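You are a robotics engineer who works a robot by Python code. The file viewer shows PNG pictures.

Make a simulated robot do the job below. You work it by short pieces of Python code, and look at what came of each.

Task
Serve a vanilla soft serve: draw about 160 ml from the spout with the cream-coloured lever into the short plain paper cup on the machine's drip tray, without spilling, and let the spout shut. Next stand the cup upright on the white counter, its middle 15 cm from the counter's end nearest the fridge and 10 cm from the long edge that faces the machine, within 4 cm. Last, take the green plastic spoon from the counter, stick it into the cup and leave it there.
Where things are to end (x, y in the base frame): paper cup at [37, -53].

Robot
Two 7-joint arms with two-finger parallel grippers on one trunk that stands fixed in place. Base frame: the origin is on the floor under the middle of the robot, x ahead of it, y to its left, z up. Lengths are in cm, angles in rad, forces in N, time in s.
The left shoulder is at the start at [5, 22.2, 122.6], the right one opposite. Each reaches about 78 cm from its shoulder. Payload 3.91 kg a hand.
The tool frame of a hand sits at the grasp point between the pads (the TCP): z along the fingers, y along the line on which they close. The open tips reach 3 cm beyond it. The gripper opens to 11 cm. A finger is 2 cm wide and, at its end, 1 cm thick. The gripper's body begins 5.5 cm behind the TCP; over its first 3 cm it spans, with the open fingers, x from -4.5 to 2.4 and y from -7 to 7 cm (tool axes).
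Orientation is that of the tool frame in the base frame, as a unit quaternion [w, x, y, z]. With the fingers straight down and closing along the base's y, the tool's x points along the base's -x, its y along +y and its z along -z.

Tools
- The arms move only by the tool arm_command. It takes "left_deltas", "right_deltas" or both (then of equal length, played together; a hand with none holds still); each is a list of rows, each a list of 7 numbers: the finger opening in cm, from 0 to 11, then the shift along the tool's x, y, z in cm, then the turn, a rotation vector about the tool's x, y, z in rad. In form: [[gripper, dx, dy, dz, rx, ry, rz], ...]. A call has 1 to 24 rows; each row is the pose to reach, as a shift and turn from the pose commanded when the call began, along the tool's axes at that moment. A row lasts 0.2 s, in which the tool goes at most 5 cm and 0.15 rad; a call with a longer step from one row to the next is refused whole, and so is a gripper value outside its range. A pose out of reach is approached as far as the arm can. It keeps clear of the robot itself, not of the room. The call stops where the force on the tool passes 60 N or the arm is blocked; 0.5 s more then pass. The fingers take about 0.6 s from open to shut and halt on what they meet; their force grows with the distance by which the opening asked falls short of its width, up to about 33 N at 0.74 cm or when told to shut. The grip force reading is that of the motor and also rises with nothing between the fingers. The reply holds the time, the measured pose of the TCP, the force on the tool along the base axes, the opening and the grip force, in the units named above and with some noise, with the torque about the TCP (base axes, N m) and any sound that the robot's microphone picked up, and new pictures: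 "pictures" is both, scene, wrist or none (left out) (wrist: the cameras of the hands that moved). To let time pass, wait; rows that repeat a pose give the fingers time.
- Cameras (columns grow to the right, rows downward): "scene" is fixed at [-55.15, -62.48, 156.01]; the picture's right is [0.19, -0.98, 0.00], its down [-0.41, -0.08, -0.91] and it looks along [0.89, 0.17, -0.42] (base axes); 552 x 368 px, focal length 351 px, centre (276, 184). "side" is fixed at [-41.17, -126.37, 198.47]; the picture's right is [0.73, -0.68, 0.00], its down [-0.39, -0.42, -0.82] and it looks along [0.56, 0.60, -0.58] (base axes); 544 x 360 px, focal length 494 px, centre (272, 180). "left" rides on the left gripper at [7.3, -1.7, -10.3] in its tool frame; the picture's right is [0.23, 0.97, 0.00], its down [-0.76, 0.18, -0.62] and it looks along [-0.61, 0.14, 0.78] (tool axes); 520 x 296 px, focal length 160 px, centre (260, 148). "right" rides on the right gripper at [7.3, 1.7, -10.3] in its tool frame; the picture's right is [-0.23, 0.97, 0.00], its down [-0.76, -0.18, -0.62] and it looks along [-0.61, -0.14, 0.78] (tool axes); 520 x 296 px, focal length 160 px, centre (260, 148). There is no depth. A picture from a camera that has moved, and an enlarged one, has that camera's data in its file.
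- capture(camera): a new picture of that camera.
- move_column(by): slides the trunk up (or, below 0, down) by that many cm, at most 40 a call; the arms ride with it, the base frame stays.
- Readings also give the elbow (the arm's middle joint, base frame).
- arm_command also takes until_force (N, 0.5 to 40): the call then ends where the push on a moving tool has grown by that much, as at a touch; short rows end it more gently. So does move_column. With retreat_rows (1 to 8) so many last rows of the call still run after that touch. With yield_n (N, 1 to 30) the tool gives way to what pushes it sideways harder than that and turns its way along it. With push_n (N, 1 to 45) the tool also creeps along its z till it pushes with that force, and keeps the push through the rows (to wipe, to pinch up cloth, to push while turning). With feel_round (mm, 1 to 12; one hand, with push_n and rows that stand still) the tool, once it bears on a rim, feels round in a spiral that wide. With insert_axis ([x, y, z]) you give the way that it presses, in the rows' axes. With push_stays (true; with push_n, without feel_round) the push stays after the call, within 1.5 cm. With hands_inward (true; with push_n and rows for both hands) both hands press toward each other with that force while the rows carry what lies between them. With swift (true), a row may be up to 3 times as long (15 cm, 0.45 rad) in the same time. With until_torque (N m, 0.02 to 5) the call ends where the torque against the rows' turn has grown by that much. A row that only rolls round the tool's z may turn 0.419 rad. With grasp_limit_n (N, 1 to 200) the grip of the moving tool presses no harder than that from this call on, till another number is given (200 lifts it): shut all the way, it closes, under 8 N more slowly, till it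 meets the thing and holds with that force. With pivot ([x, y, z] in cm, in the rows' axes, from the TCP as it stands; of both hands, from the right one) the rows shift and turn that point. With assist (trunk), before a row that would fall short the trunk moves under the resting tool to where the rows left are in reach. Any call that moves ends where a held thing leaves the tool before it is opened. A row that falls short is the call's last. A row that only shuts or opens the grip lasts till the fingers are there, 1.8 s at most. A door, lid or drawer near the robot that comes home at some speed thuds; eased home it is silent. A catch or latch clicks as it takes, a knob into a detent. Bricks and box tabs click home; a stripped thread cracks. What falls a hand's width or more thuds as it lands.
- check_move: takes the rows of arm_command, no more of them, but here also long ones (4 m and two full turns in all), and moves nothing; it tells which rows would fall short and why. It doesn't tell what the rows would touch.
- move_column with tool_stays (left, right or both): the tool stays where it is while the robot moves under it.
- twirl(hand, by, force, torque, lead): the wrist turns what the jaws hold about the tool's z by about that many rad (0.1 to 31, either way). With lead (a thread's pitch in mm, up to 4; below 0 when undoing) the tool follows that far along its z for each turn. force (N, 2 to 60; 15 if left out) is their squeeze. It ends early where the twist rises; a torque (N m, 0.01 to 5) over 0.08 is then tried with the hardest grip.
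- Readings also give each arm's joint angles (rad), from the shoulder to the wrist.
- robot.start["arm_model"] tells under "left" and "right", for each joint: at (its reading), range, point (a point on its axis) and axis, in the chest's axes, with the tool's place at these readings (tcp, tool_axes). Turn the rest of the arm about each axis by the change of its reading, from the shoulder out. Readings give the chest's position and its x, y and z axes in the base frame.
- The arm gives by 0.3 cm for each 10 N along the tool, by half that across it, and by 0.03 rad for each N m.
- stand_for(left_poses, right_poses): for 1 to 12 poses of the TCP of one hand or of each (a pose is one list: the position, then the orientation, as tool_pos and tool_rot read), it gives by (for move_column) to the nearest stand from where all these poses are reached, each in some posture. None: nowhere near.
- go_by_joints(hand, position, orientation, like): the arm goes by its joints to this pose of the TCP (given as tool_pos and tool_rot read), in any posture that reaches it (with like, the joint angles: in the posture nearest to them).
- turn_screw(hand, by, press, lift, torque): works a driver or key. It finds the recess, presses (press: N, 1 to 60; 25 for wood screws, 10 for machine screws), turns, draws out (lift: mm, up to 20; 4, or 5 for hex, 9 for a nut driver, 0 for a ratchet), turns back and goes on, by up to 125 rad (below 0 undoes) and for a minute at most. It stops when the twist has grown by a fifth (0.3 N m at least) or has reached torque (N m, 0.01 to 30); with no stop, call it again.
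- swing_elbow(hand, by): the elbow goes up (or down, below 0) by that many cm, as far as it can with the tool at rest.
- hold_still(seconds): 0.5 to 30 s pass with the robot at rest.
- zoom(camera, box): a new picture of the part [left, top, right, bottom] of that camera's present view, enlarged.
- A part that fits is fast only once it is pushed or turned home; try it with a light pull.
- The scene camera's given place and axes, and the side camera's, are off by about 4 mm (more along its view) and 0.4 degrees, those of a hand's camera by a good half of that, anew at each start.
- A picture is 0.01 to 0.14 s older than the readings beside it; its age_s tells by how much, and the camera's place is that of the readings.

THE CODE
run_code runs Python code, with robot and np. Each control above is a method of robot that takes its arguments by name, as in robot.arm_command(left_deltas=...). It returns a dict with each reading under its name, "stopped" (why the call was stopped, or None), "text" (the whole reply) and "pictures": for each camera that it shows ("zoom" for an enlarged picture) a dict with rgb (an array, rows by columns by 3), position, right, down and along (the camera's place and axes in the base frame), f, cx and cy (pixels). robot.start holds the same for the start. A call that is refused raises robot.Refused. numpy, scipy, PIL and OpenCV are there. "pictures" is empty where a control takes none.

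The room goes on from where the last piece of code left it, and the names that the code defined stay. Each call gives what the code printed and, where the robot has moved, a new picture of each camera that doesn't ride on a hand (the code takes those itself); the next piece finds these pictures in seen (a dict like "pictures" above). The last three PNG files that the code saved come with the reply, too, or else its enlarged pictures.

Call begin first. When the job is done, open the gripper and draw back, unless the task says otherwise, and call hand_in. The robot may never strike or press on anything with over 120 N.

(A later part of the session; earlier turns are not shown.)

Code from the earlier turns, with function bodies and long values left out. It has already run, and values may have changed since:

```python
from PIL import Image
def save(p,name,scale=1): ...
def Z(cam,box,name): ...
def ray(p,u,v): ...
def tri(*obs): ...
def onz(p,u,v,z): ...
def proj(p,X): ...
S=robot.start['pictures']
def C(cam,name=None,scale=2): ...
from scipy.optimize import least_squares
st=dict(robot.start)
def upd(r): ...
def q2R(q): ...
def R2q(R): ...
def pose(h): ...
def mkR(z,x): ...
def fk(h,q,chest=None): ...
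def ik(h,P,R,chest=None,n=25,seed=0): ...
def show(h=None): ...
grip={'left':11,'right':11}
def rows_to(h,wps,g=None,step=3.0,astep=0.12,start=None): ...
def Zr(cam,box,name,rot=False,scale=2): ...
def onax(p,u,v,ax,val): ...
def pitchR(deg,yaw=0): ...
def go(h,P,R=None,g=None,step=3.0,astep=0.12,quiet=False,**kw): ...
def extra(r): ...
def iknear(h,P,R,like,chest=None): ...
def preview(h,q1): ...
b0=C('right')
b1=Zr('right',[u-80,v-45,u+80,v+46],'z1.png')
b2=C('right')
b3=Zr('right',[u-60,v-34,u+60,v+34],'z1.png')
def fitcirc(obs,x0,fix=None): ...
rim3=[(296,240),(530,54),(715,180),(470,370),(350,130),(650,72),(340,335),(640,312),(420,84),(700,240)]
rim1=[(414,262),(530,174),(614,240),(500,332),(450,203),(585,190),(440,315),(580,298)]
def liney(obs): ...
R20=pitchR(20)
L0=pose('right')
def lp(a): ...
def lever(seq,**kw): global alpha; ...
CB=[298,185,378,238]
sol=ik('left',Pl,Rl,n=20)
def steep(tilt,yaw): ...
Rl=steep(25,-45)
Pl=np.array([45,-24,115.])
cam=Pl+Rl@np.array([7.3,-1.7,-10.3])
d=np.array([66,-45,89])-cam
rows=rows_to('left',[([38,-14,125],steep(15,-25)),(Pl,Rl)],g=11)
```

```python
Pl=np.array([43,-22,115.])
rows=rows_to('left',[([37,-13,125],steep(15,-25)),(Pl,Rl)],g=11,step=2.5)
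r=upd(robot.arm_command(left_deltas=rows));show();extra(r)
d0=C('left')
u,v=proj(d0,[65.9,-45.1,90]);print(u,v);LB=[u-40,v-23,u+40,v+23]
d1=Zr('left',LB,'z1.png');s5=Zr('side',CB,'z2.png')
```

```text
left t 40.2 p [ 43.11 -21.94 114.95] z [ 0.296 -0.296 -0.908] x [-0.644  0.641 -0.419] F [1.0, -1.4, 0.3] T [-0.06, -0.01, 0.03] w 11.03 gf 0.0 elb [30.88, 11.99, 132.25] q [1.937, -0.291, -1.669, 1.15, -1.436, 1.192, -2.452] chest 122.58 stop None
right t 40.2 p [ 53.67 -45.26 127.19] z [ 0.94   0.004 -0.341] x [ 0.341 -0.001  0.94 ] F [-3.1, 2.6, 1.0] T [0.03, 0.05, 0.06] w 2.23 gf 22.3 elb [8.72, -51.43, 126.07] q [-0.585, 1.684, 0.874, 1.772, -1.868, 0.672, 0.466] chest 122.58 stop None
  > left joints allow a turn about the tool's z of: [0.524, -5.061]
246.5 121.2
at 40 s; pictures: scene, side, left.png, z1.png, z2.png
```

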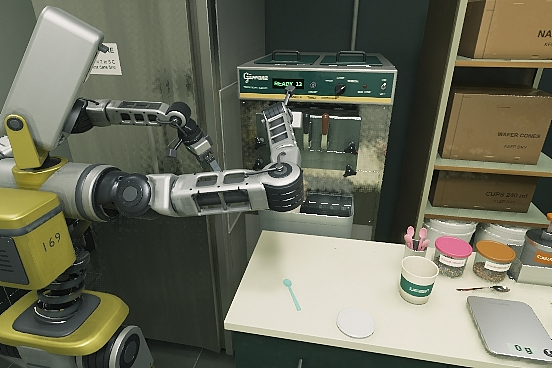

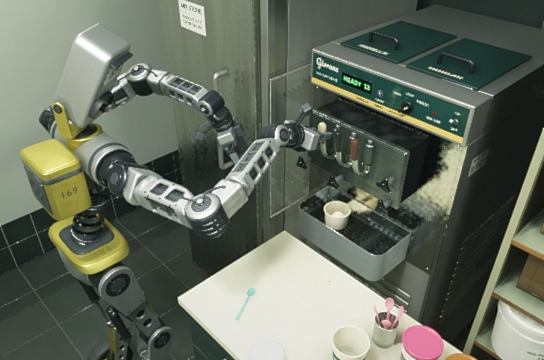

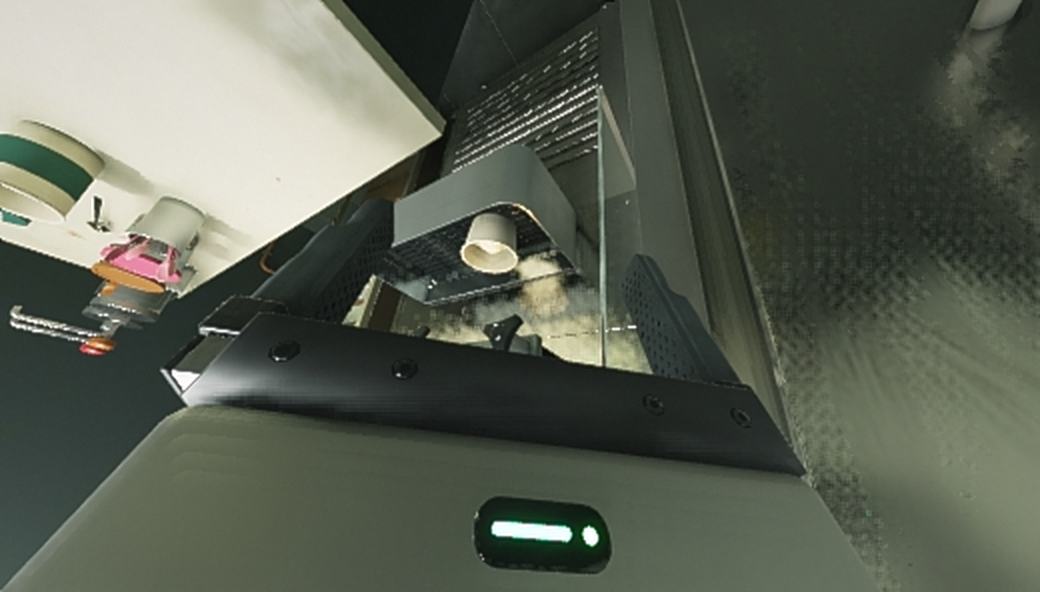

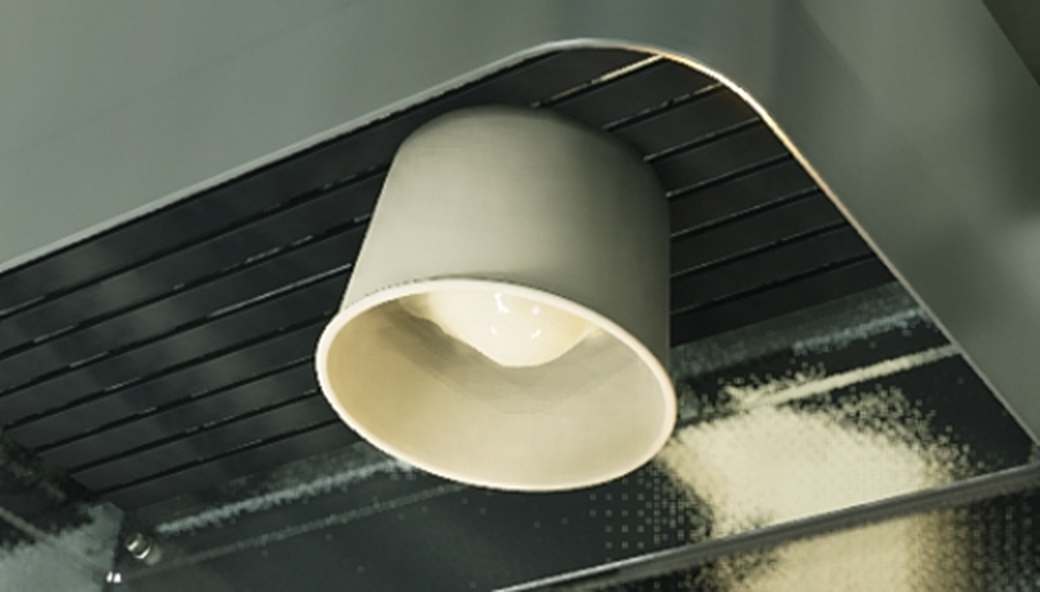

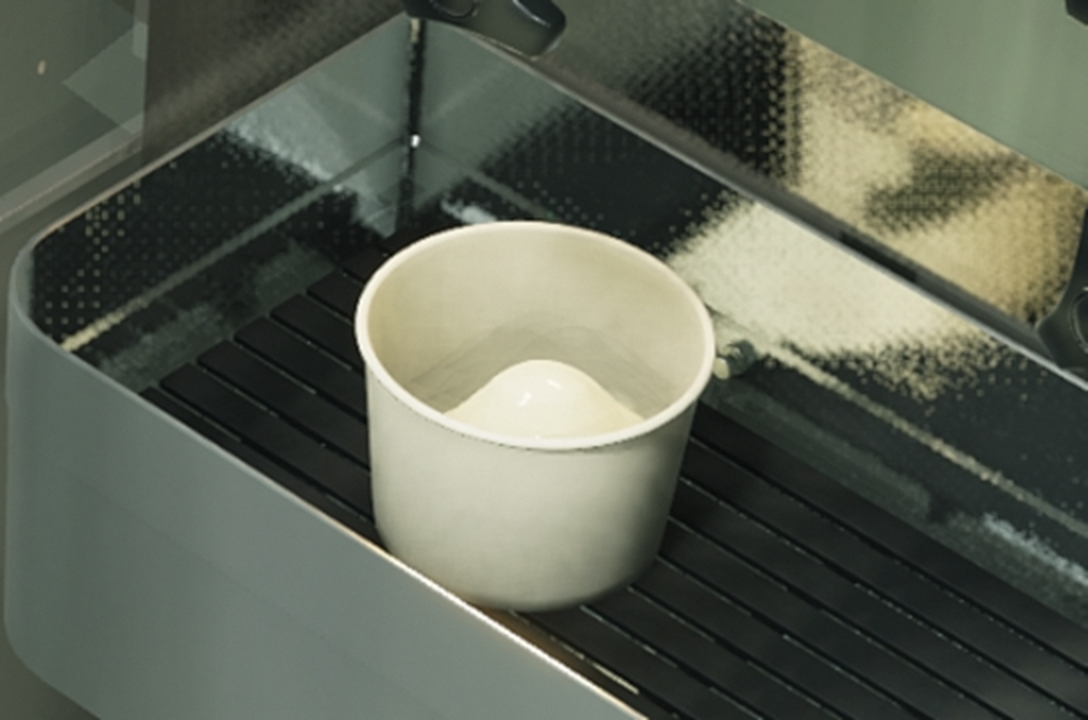

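```python
rimL=[(315,362),(440,277),(560,295),(650,352),(677,412),(630,473),(530,492),(420,469),(350,420)]
rimS=[(355,325),(400,252),(520,221),(640,248),(715,340),(670,415),(560,450),(450,430),(385,385)]
print(fitcirc([(d1,rimL,2,1)],[66,-45,92.5,4.5],{2:92.5}),fitcirc([(s5,rimS,2,1)],[66,-45,92.5,4.5],{2:92.5}))
print('joint',fitcirc([(b3,rim3,2,1),(b1,rim1,2,1),(d1,rimL,2,1)],[65,-45,93,4.5]))
CUP=np.array([65.9,-45.06,92.5]);RO=4.56
def shiftcam(p,pts):
    c,e=fitcirc([(p,pts,2,1)],[66,-45,92.5,4.5],{2:92.5});return np.array([CUP[0]-c[0],CUP[1]-c[1],0])
offL=shiftcam(d1,rimL);offS=shiftcam(s5,rimS)
def sh(p,off):
    q=dict(p);q['position']=np.array(p['position'])+off;return q
print('base L',fitcirc([(sh(d1,offL),[(405,143),(450,111),(500,104),(570,115),(630,147),(662,182)],2,1)],[65,-45,87,3.5],{0:CUP[0],1:CUP[1]}))
print('base S',fitcirc([(sh(s5,offS),[(385,545),(520,610),(580,603),(630,580),(655,552)],2,1)],[65,-45,87,3.5],{0:CUP[0],1:CUP[1]}))
ZF=86.8
def rin(z): return 3.62+(z-ZF)*(4.33-3.62)/(92.5-ZF)
def hz(x,X,Y):
    r=np.hypot(X-x[0],Y-x[1]);return x[2]-x[3]*(np.sqrt(r*r+x[4]**2)-abs(x[4]))
def vol(x):
    g=np.arange(-4.6,4.6,0.05);X,Y=np.meshgrid(g,g);r=np.hypot(X,Y)
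    zl=np.maximum(ZF,ZF+(r-3.62)*(92.5-ZF)/(4.33-3.62));h=hz(x,X+CUP[0],Y+CUP[1])
    return float((np.clip(h-zl,0,None)*(r<4.33)).sum()*0.0025)
def gap(x,p,u,v):
    o,d=ray(p,u/2,v/2);t0=(CUP-o)@d;t=t0+np.arange(-8,9,0.03);P=o+t[:,None]*d
    r=np.hypot(P[:,0]-CUP[0],P[:,1]-CUP[1]);m=(r<rin(np.minimum(P[:,2],92.5)))&(P[:,2]>ZF)
    if not m.any(): return 0.
    return float((P[m,2]-hz(x,P[m,0],P[m,1])).min())
def fitheap(obs,x0=[66,-45,90,0.9,1.0]):
    s=least_squares(lambda x:[gap(x,p,u,v) for p,pts in obs for u,v in pts]+[0.02*(x[4]-1)],x0,diff_step=1e-4)
    return s.x.round(2),round(float(np.std(s.fun)),3),round(vol(s.x),1)
print(fitheap([(sh(s5,offS),[(447,413),(480,389),(510,367),(543,360),(575,367),(605,390),(640,418)]),(sh(d1,offL),[(430,320),(465,343),(500,362),(530,367),(560,357),(595,332)])]))
```

```text
(array([ 66.38, -45.76,  92.5 ,   4.66]), 0.096) (array([ 65.24, -45.01,  92.5 ,   4.53]), 0.06)
joint (array([ 65.44, -45.15,  93.11,   4.48]), 0.165)
base L (array([ 65.9 , -45.06,  86.3 ,   3.73]), 0.03)
base S (array([ 65.9 , -45.06,  86.48,   3.66]), 0.028)
(array([ 66.28, -45.47,  90.96,   2.82,   4.48]), 0.114, 91.7)
at 40 s; pictures: none, as the robot has not moved
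```

```python
lever([0.0,0.0])
r=upd(robot.arm_command(right_deltas=[[4.8,0,0,0,0,0,0]]*4));grip['right']=4.8
go('right',L0[0]-7*R20[:,2],R20,step=2,quiet=True)
def settle(s=0.5): return upd(robot.hold_still(seconds=s))
def cupzoom(cam,name,w=40,ctr=[65.9,-45.1,90]):
    p=robot.capture(camera=cam)['pictures'][cam];u,v=proj(p,ctr);return Zr(cam,[u-w,v-w*0.57,u+w,v+w*0.57],name)
go('right',[47.5,-42,127],pitchR(25),g=8);settle()
e1=cupzoom('right','z1.png',35)
go('right',[49,-44,118],pitchR(30),quiet=True)
go('right',[51,-45,106],pitchR(30));settle()
e2=cupzoom('right','z2.png',50)
```

```text
a 0.0 t 40.6 err [-0.18  0.12 -0.04] Ftan 1.9 Frad 2.5 Fy 3.2 T [0.01, 0.0, -0.01] w 2.23 None
  > right joints allow a turn about the tool's z of: [2.618, -3.316]
right t 44.4 p [ 47.43 -41.92 127.06] z [ 0.905 -0.006 -0.425] x [0.425 0.002 0.905] F [-0.3, -0.1, -0.7] T [0.0, 0.01, -0.01] w 7.93 gf 0.1 elb [6.41, -52.17, 122.77] q [-0.454, 1.539, 0.923, 2.028, -1.909, 0.99, 0.529] chest 122.58 stop None
  > right joints allow a turn about the tool's z of: [2.443, -3.491]
  > right joints allow a turn about the tool's z of: [2.443, -3.491]
right t 47.7 p [ 50.95 -44.91 105.94] z [ 0.867  0.001 -0.498] x [ 0.498 -0.003  0.867] F [-0.5, -0.2, -0.1] T [0.02, 0.01, 0.01] w 7.93 gf 0.1 elb [7.79, -51.94, 122.81] q [-0.707, 1.606, 0.445, 1.866, -2.402, 0.391, 0.908] chest 122.58 stop None
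  > right joints allow a turn about the tool's z of: [2.094, -4.538]
at 48 s; pictures: scene, side, z1.png, z2.png
```

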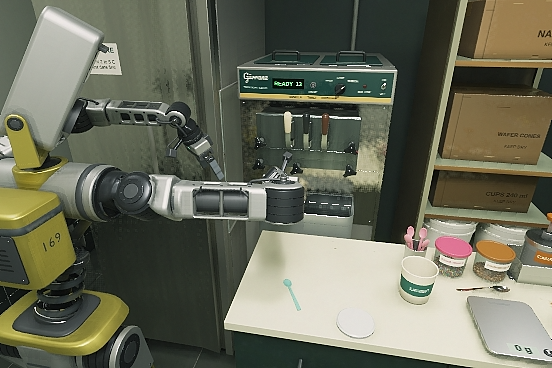

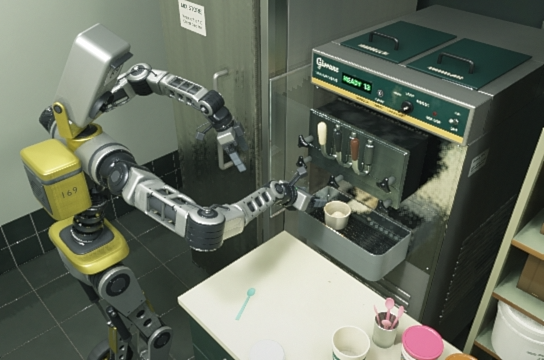

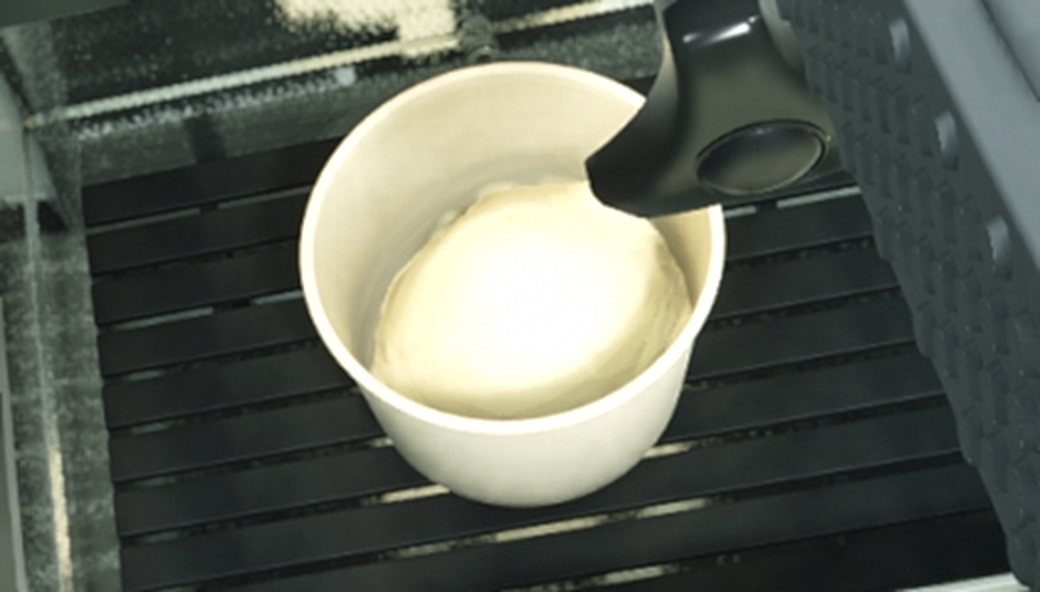

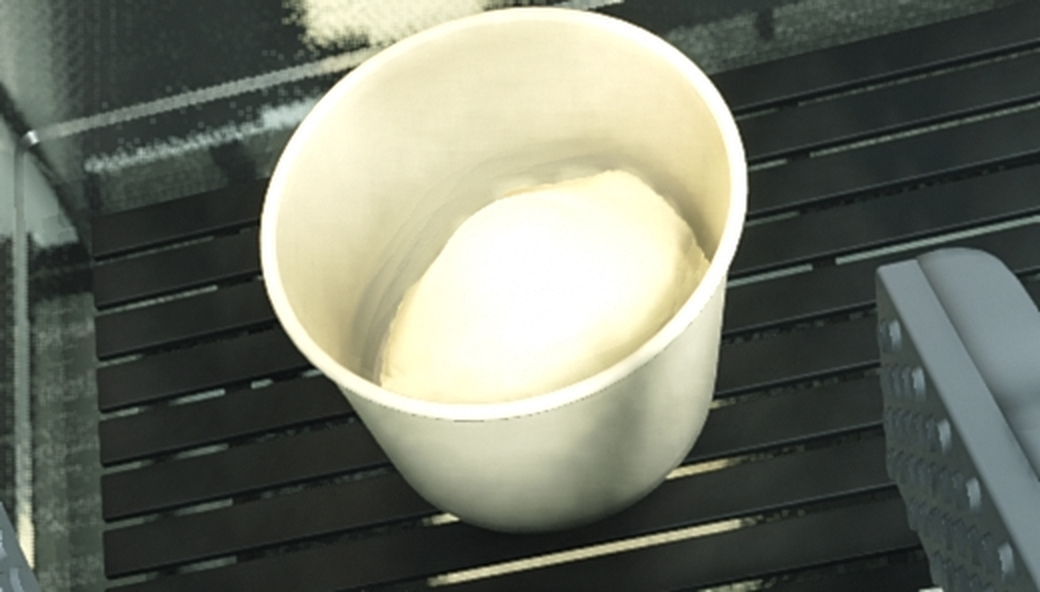

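```python
rimE1=[(300,255),(335,150),(420,82),(510,61),(600,75),(726,240),(690,335),(600,412),(500,434),(400,410),(330,340)]
rimE2=[(260,240),(300,125),(400,40),(520,7),(640,25),(720,95),(748,190),(720,285),(620,378),(480,421),(380,403),(295,335)]
print('joint',fitcirc([(b3,rim3,2,1),(b1,rim1,2,1),(e1,rimE1,2,1),(e2,rimE2,2,1)],[65,-45,93,4.5]))
def wallhit(p,u,v):
    o,d=ray(p,u/2,v/2);t0=(CUP-o)@d;t=t0+np.arange(-8,12,0.01);P=o+t[:,None]*d
    r=np.hypot(P[:,0]-CUP[0],P[:,1]-CUP[1]);m=(r<rin(P[:,2]))&(P[:,2]>ZF)&(P[:,2]<92.5)
    if not m.any(): return None
    X=P[m][-1];return round(float(np.degrees(np.arctan2(X[1]-CUP[1],X[0]-CUP[0])))),round(float(X[2]-ZF),2)
E1=sh(e1,shiftcam(e1,rimE1));E2=sh(e2,shiftcam(e2,rimE2));print(shiftcam(e1,rimE1),shiftcam(e2,rimE2))
print([wallhit(E1,*q) for q in [(375,345),(392,280),(440,222),(490,195),(560,183),(660,235),(690,300)]])
print([wallhit(E2,*q) for q in [(383,360),(403,297),(560,182),(615,171),(660,195),(705,258)]])
print([gap([66.28,-45.47,90.96,2.82,4.48],E2,*q) for q in [(440,255),(470,217),(500,197)]])
```

```text
joint (array([ 66.21, -45.07,  92.29,   4.57]), 0.103)
[-0.13 -0.05  0.  ] [-0.32  0.04  0.  ]
[(75, 0.01), (48, 0.3), (21, 0.82), (1, 1.14), (-24, 1.57), (-67, 1.78), (-95, 1.89)]
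[(72, 0.01), (49, 0.31), (-17, 1.44), (-36, 2.01), (-54, 1.98), (-79, 1.69)]
[-0.2722012722531133, -0.023442879986305343, 0.03361265842784178]
at 48 s; pictures: none, as the robot has not moved
```

```python
def hz(x,X,Y):
    dx=X-x[0];dy=Y-x[1];r2=dx*dx+dy*dy
    h=x[2]-x[3]*(np.sqrt(r2+x[4]**2)-abs(x[4]))
    if len(x)>5: h=h+x[5]*dx+x[6]*dy+x[7]*(dx*dx-dy*dy)/10+x[8]*dx*dy/5
    return h
def fitheap(obs,x0=[66.2,-45.3,91,1.0,1.0,0,0,0,0]):
    def f(x):
        x=x+np.array(x0)
        return [gap(x,p,u,v) for p,pts in obs for u,v in pts]+[0.05*(x[4]-1)]+list(0.4*x[5:9])
    s=least_squares(f,np.zeros(9)+0.01,diff_step=None,x_scale=1,method='trf',jac='3-point')
    x=s.x+np.array(x0);return x.round(2),round(float(np.std(s.fun)),3),round(vol(x),1)
obs=[(sh(s5,offS),[(447,413),(480,389),(510,367),(543,360),(575,367),(605,390),(640,418)]),(sh(d1,offL),[(430,320),(465,343),(500,362),(530,367),(560,357),(595,332)]),
 (E1,[(375,345),(392,280),(440,222),(490,195),(560,183),(660,235),(690,300)]),(E2,[(383,360),(403,297),(440,255),(470,217),(500,197),(560,182),(615,171),(660,195),(705,258)])]
print(fitheap(obs))
# first small dome
print('small',least_squares(lambda h:[gap([66.3,-45.4,h[0],h[1],1.5],sh(s5,offS),u,v) for u,v in [(487,428),(520,413),(560,407),(590,413),(612,428)]],[89,1]).x)
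for H,s_ in [(89,1.2),(89.3,1.2)]: print(vol([66.3,-45.4,H,s_,1.5]))
```

```text
(array([ 6.665e+01, -4.471e+01,  9.101e+01,  1.170e+00,  8.100e-01,
       -1.800e-01, -4.100e-01,  8.000e-02, -1.200e-01]), 0.102, 98.1)
small [89.6187424   1.23318198]
26.750161291271525
35.87179587725458
at 48 s; pictures: none, as the robot has not moved
```

```python
go('right',[47,-45.3,112],R20,g=4.8,quiet=True)
go('right',L0[0]-6*R20[:,2],L0[1],quiet=True);settle()
go('right',L0[0]+np.array([0.1,0,0]),L0[1],step=1.0,until_force=8);settle()
r=upd(robot.arm_command(right_deltas=[[0,0,0,0,0,0,0]]*4,grasp_limit_n=25));grip['right']=0;show('right')
assert 2.0<st['right_gripper_width']<2.5
L0=pose('right');PIV=np.array([61.2,L0[0][1],117.7]);alpha=0.0
lever([7,14,20]+[20]*7+[14,7,0,0])
settle(3)
s6=Zr('side',CB,'z2.png');d2=Zr('left',LB,'z1.png')
```

```text
> right joints allow a turn about the tool's z of: [4.014, -3.665]
  > right joints allow a turn about the tool's z of: [2.443, -3.316]
right t 54.4 p [ 53.77 -45.6  127.1 ] z [ 0.938 -0.004 -0.345] x [ 0.345 -0.009  0.938] F [-0.3, -1.2, 0.2] T [0.01, -0.02, 0.04] w 4.78 gf 0.0 elb [8.92, -51.28, 125.63] q [-0.653, 1.682, 0.948, 1.761, -1.871, 0.684, 0.469] chest 122.49 stop None
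  > right joints allow a turn about the tool's z of: [2.443, -3.491]
right t 56.8 p [ 53.8  -45.28 127.11] z [ 0.938 -0.005 -0.345] x [ 0.345 -0.007  0.938] F [0.3, 4.0, 0.1] T [0.05, 0.01, -0.02] w 2.26 gf 22.7 elb [9.4, -51.49, 125.38] q [-0.651, 1.686, 0.946, 1.768, -1.881, 0.688, 0.482] chest 122.51 stop None
a 0 t 59.9 err [ 0.06 -0.07  0.04] Ftan 2.0 Frad 1.7 Fy 4.6 T [-0.08, -0.04, 0.09] w 2.26 None
at 63 s; pictures: scene, side, z2.png, z1.png
```

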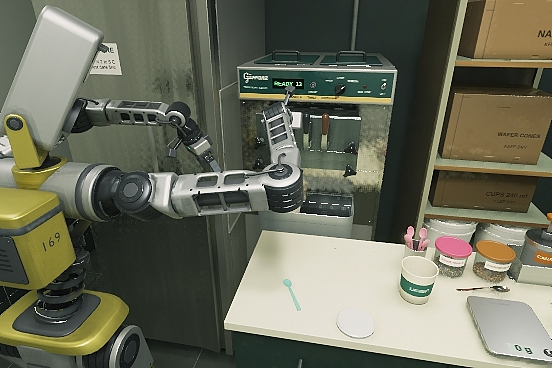

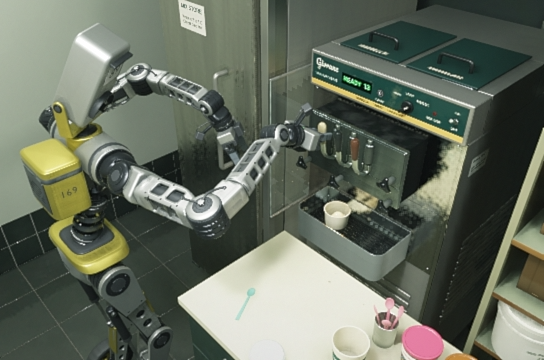

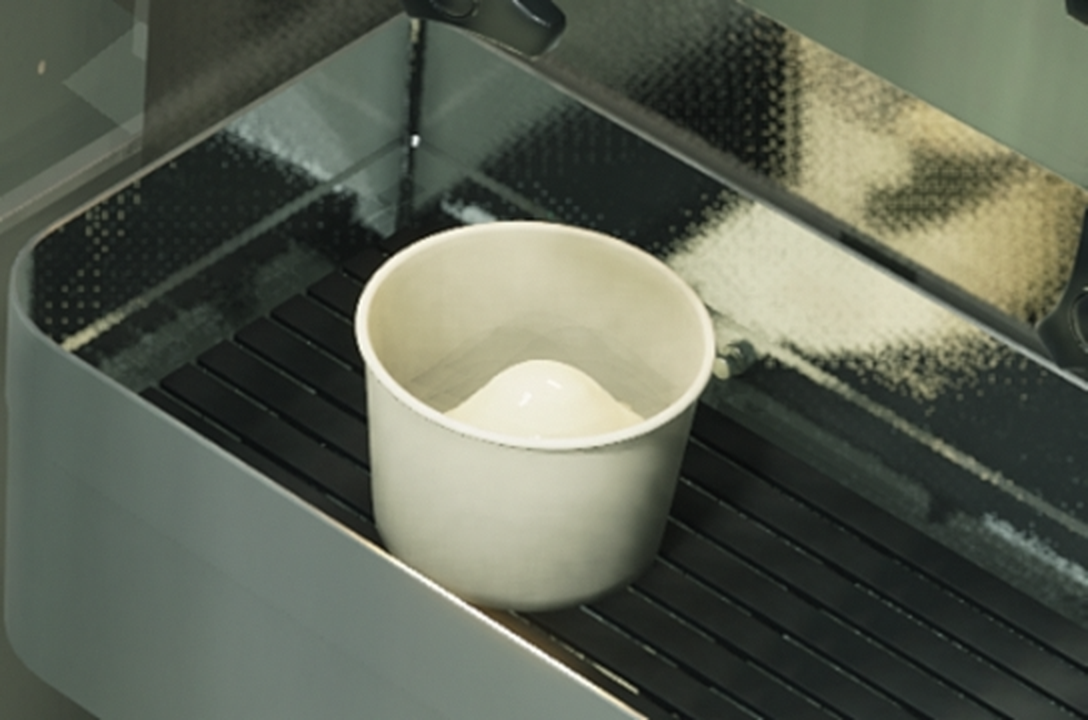

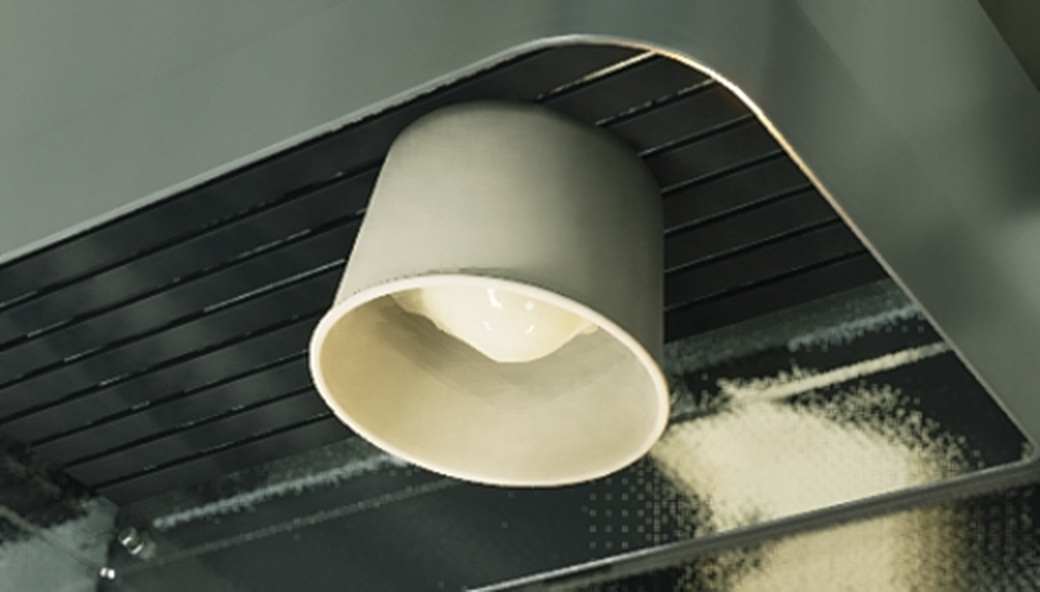

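```python
s7=Zr('side',[300,50,420,130],'z3.png')
def release_and_look():
    global e1,e2
    r=upd(robot.arm_command(right_deltas=[[4.8,0,0,0,0,0,0]]*4));grip['right']=4.8
    go('right',L0[0]-7*R20[:,2],R20,step=2,quiet=True)
    go('right',[47.5,-41,127],pitchR(25),g=8,quiet=True);settle()
    e1=cupzoom('right','z1.png',35)
    go('right',[49,-44,118],pitchR(30),quiet=True)
    go('right',[51,-45,106],pitchR(30),quiet=True);settle()
    e2=cupzoom('right','z2.png',50)
e1_old,e2_old=e1,e2
release_and_look()
```

```text
> right joints allow a turn about the tool's z of: [2.618, -3.316]
  > right joints allow a turn about the tool's z of: [2.443, -3.491]
  > right joints allow a turn about the tool's z of: [2.443, -3.491]
  > right joints allow a turn about the tool's z of: [2.094, -4.538]
at 71 s; pictures: scene, side, z3.png, z1.png, z2.png
```

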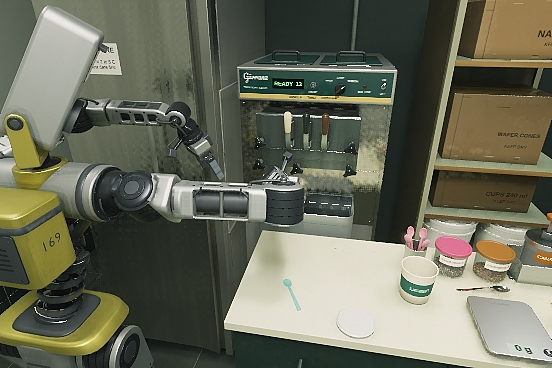

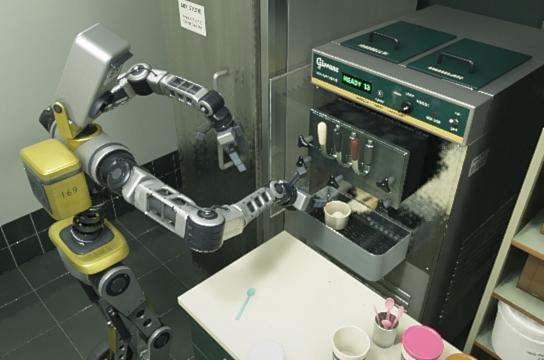

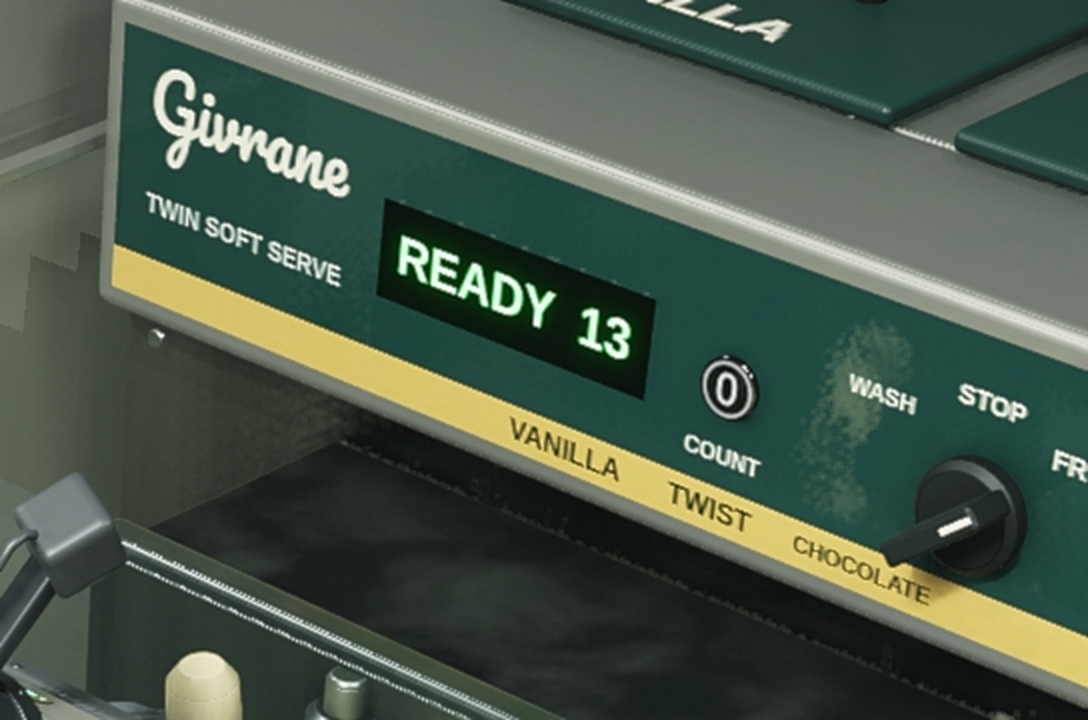

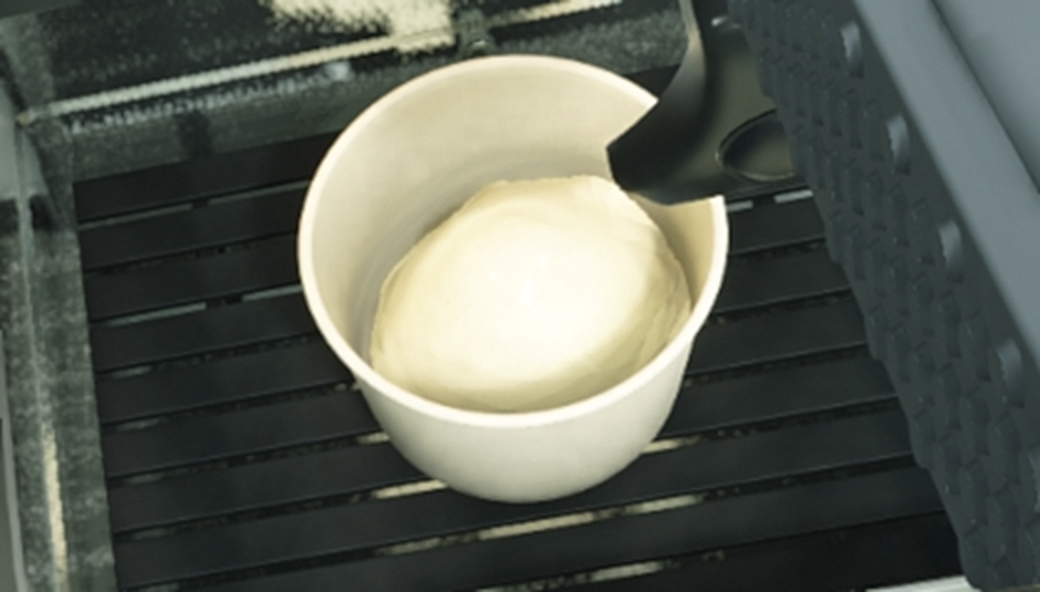

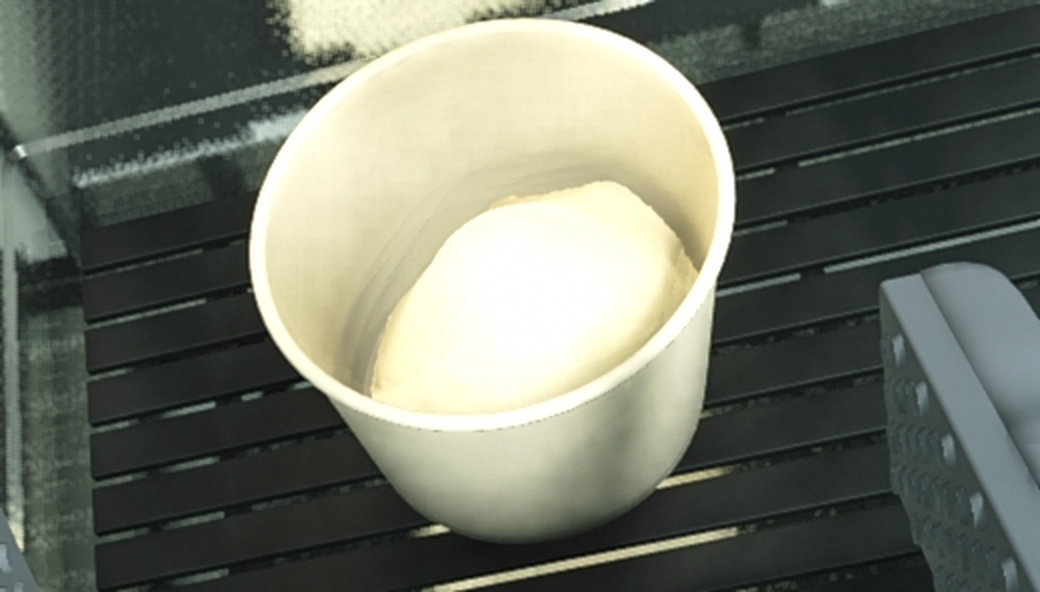

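```python
def regrip():
    global L0,PIV,alpha
    T=np.array([53.85,-45.42,127.22])
    go('right',[47,-45.3,112],R20,g=4.8,quiet=True)
    go('right',T-6*R20[:,2],R20,quiet=True);settle()
    go('right',T,R20,step=1.0,until_force=8,quiet=True);settle()
    r=upd(robot.arm_command(right_deltas=[[0,0,0,0,0,0,0]]*4,grasp_limit_n=25));grip['right']=0;show('right')
    assert 2.0<st['right_gripper_width']<2.5
    L0=pose('right');PIV=np.array([61.2,L0[0][1],117.7]);alpha=0.0
regrip()
lever([7,14,14,14])
t1=robot.zoom(camera='side',box=[270,100,420,240])['pictures']['zoom']
lever([7,0,0,0])
t2=robot.zoom(camera='side',box=CB)['pictures']['zoom']
settle(3)
save(t1,'z1.png',2);save(t2,'z2.png',2)
s6=Zr('side',CB,'z3.png')
```

```text
> right joints allow a turn about the tool's z of: [4.014, -3.665]
  > right joints allow a turn about the tool's z of: [2.618, -3.316]
  > right joints allow a turn about the tool's z of: [2.443, -3.316]
right t 79.0 p [ 53.7  -45.3  127.34] z [ 0.938  0.002 -0.348] x [0.348 0.003 0.938] F [1.8, 1.4, -0.1] T [0.0, 0.04, -0.07] w 2.27 gf 22.0 elb [8.55, -51.25, 125.5] q [-0.658, 1.681, 0.958, 1.768, -1.864, 0.691, 0.452] chest 122.62 stop None
a 14 t 79.9 err [ 0.2  -0.07 -0.01] Ftan -3.5 Frad -3.8 Fy 2.4 T [-0.15, 0.03, 0.02] w 2.27 None
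a 0 t 81.5 err [-0.04 -0.1   0.04] Ftan -0.0 Frad 0.4 Fy 2.4 T [-0.03, 0.06, 0.11] w 2.27 None
at 85 s; pictures: scene, side, z1.png, z2.png, z3.png
```

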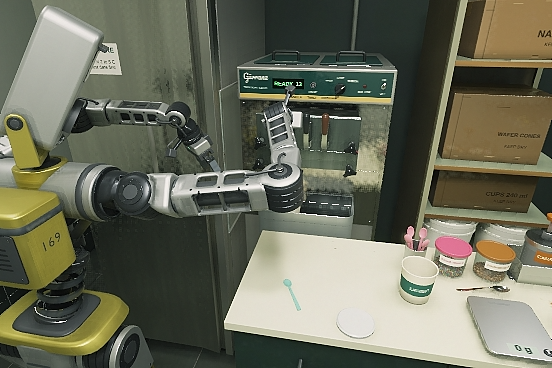

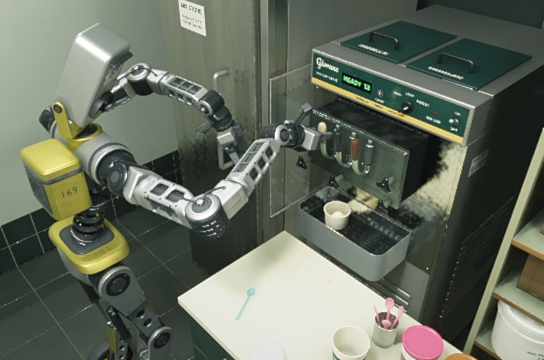

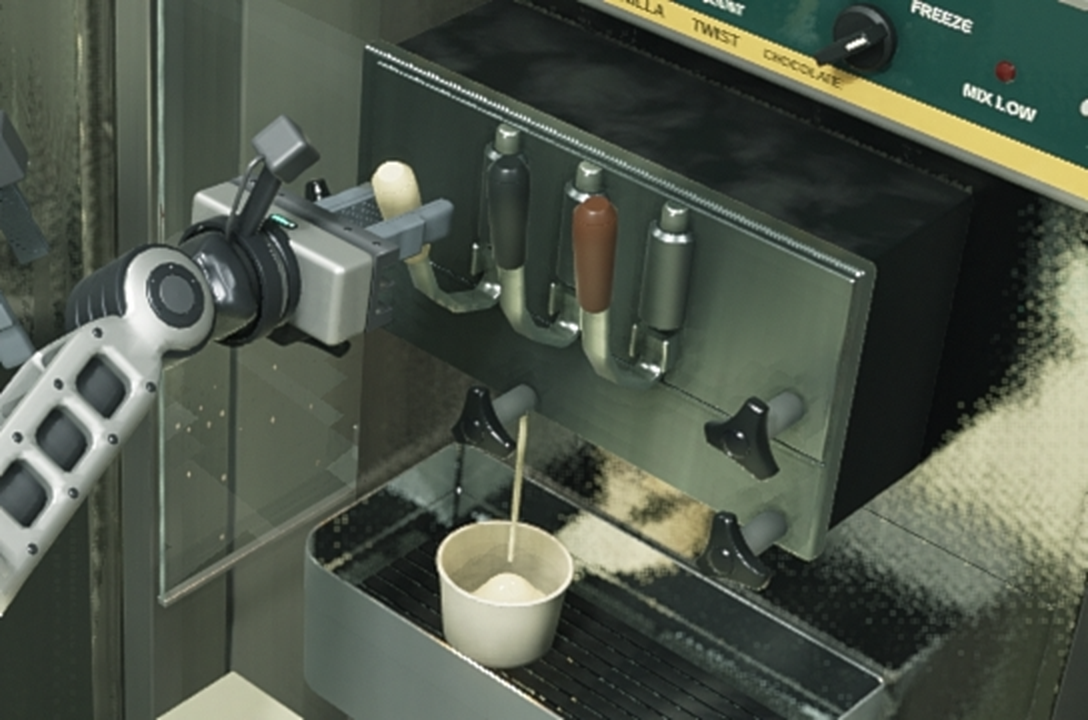

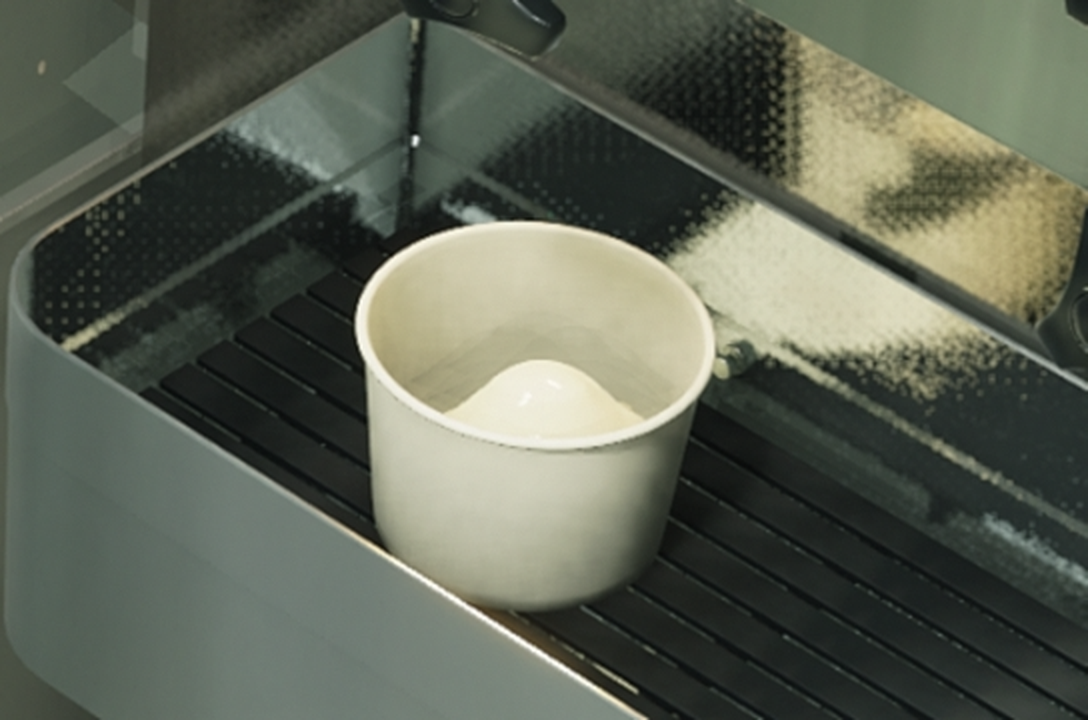

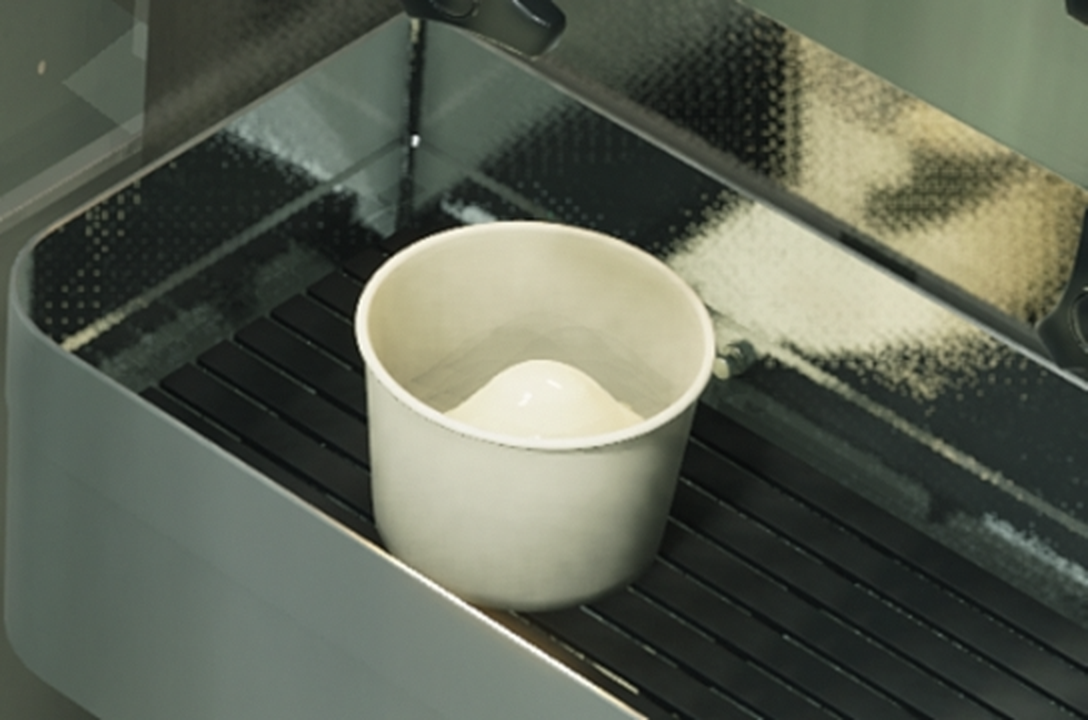

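```python
e1_b,e2_b=e1,e2
release_and_look()
import cv2
def rectify(p,name=None,z=88.5,half=6,n=480):
    g=np.linspace(half,-half,n);X,Y=np.meshgrid(g,g,indexing='ij')
    P=np.stack([X+CUP[0],Y+CUP[1],np.full_like(X,z)],-1)-np.array(p['position'])
    w=P@np.array(p['along']);u=p['cx']+p['f']*(P@np.array(p['right']))/w;v=p['cy']+p['f']*(P@np.array(p['down']))/w
    return cv2.remap(np.asarray(p['rgb']).astype(np.uint8),u.astype(np.float32),v.astype(np.float32),cv2.INTER_CUBIC)
M=np.vstack([np.hstack([rectify(p) for p in (e1_old,e1_b,e1)]),np.hstack([rectify(p) for p in (e2_old,e2_b,e2)])])
M=(255*(M/255.)**2.2).astype(np.uint8)
Image.fromarray(M).save('z3.png')
for i in range(4):
    r=settle(5);print(r['right_wrist_force'],r['right_ft_torque'])
```

```text
  > right joints allow a turn about the tool's z of: [2.618, -3.316]
  > right joints allow a turn about the tool's z of: [2.443, -3.491]
  > right joints allow a turn about the tool's z of: [2.443, -3.491]
  > right joints allow a turn about the tool's z of: [2.094, -4.538]
[-0.3, -0.4, 0.3] [0.0, 0.0, 0.0]
[0.9, -0.6, -0.5] [0.03, 0.0, -0.01]
[0.0, 0.8, 0.1] [0.0, -0.01, 0.0]
[0.2, 0.8, 0.2] [-0.02, 0.03, 0.02]
at 112 s; pictures: scene, side, z1.png, z2.png, z3.png
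```

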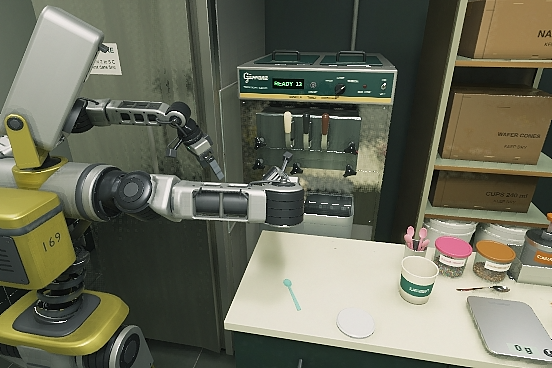

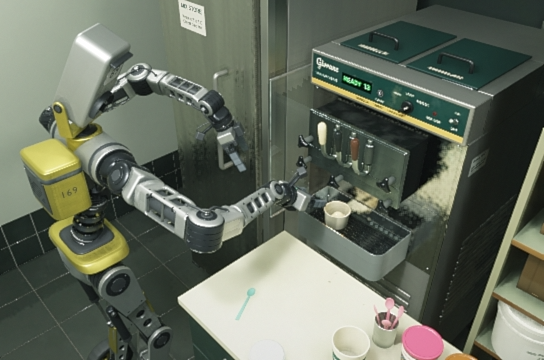

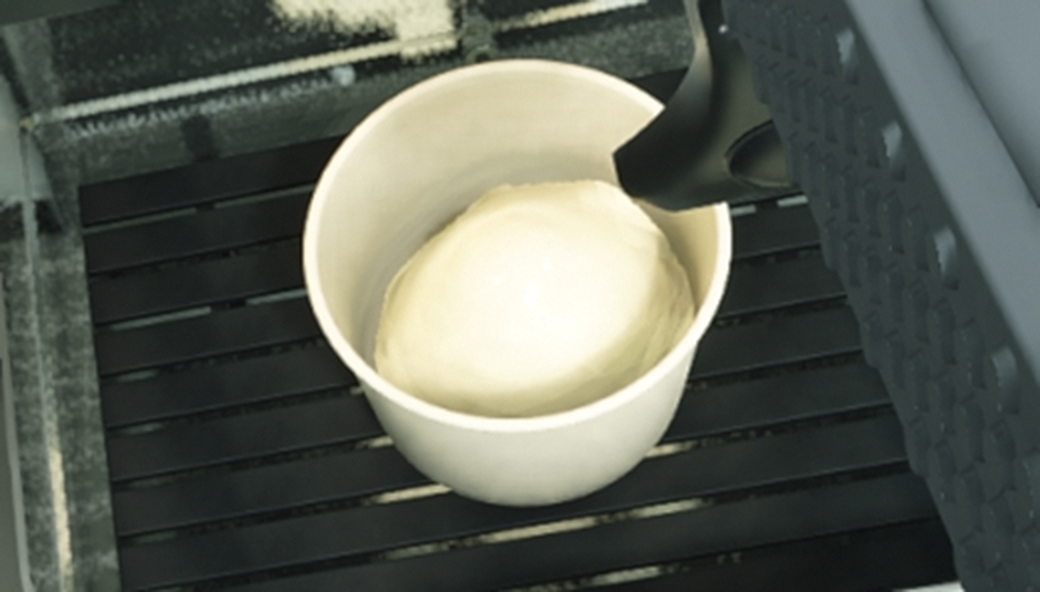

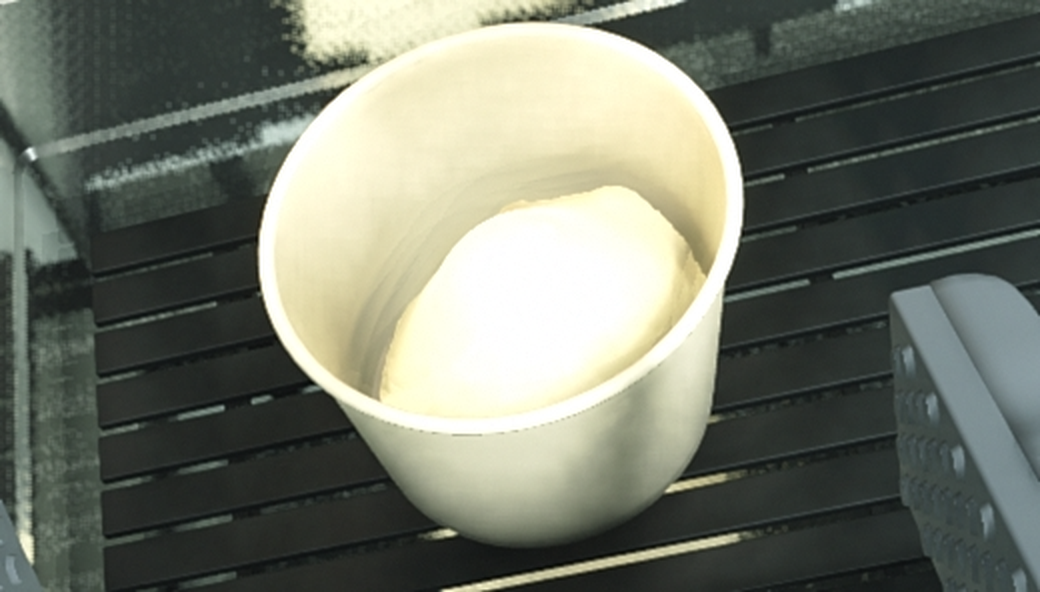

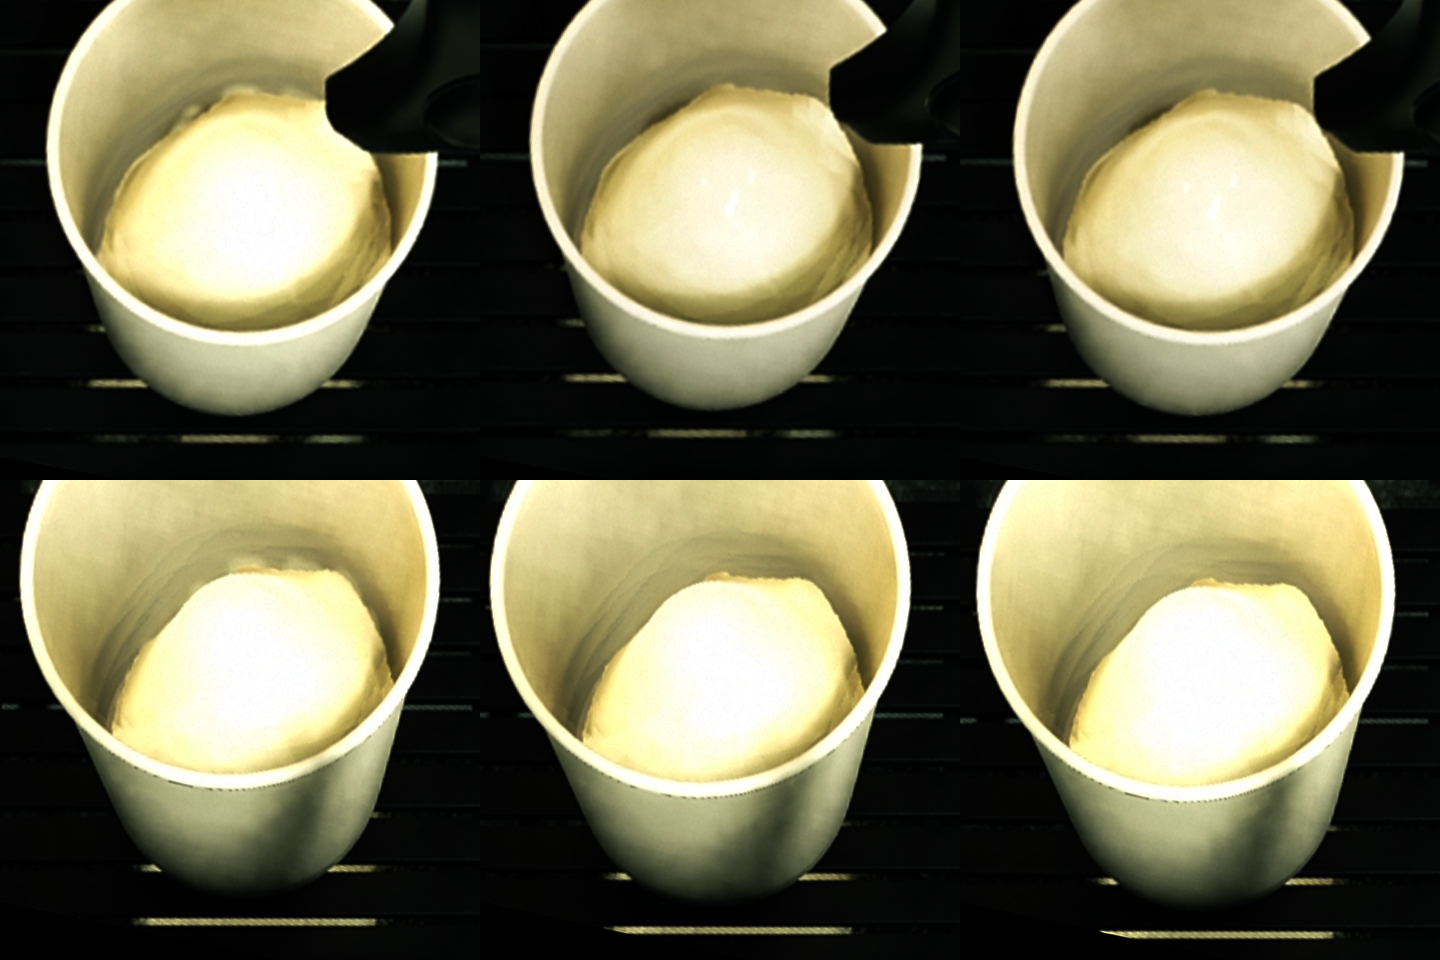

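```python
r=settle(5);print(r['text']);print([k for k in r if k!='text'])
```

```text
time: 117.3
left_tool_pos: [43.03, -21.92, 114.88]
left_tool_rot: [0.198, 0.371, 0.904, -0.081]
left_wrist_force: [0.3, -1.1, -0.4]
left_mean force: [-0.06, -0.06, -0.1]
left_ft_torque: [0.02, 0.04, 0.01]
left_gripper_width: 11.03
left_gripper_force: 0.1
left_joint angles: [1.937, -0.288, -1.67, 1.152, -1.438, 1.19, -2.449]
left_elbow: [31.1, 12.18, 132.51]
right_tool_pos: [50.88, -45.09, 106.03]
right_tool_rot: [-0.001, 0.867, 0.0, 0.498]
right_wrist_force: [0.5, 0.6, 0.0]
right_mean force: [0.08, -0.05, -0.03]
right_ft_torque: [0.03, 0.0, -0.04]
right_gripper_width: 7.97
right_gripper_force: 0.1
right_joint angles: [-0.756, 1.588, 0.51, 1.873, -2.379, 0.412, 0.869]
right_elbow: [7.17, -51.93, 122.51]
trunk travel left (down, up): [-46.8, 1.4]
chest position: [-0.04, 0.04, 122.6]
chest axes: [[1.0, 0.0, 0.0], [0.0, 1.0, 0.0], [0.0, 0.0, 1.0]]
['stopped', 'time', 'left_tool_pos', 'left_tool_rot', 'left_wrist_force', 'left_mean force', 'left_ft_torque', 'left_gripper_width', 'left_gripper_force', 'left_joint angles', 'left_elbow', 'right_tool_pos', 'right_tool_rot', 'right_wrist_force', 'right_mean force', 'right_ft_torque', 'right_gripper_width', 'right_gripper_force', 'right_joint angles', 'right_elbow', 'trunk travel left (down, up)', 'chest position', 'chest axes', 'pictures']
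at 117 s; pictures: scene, side
```

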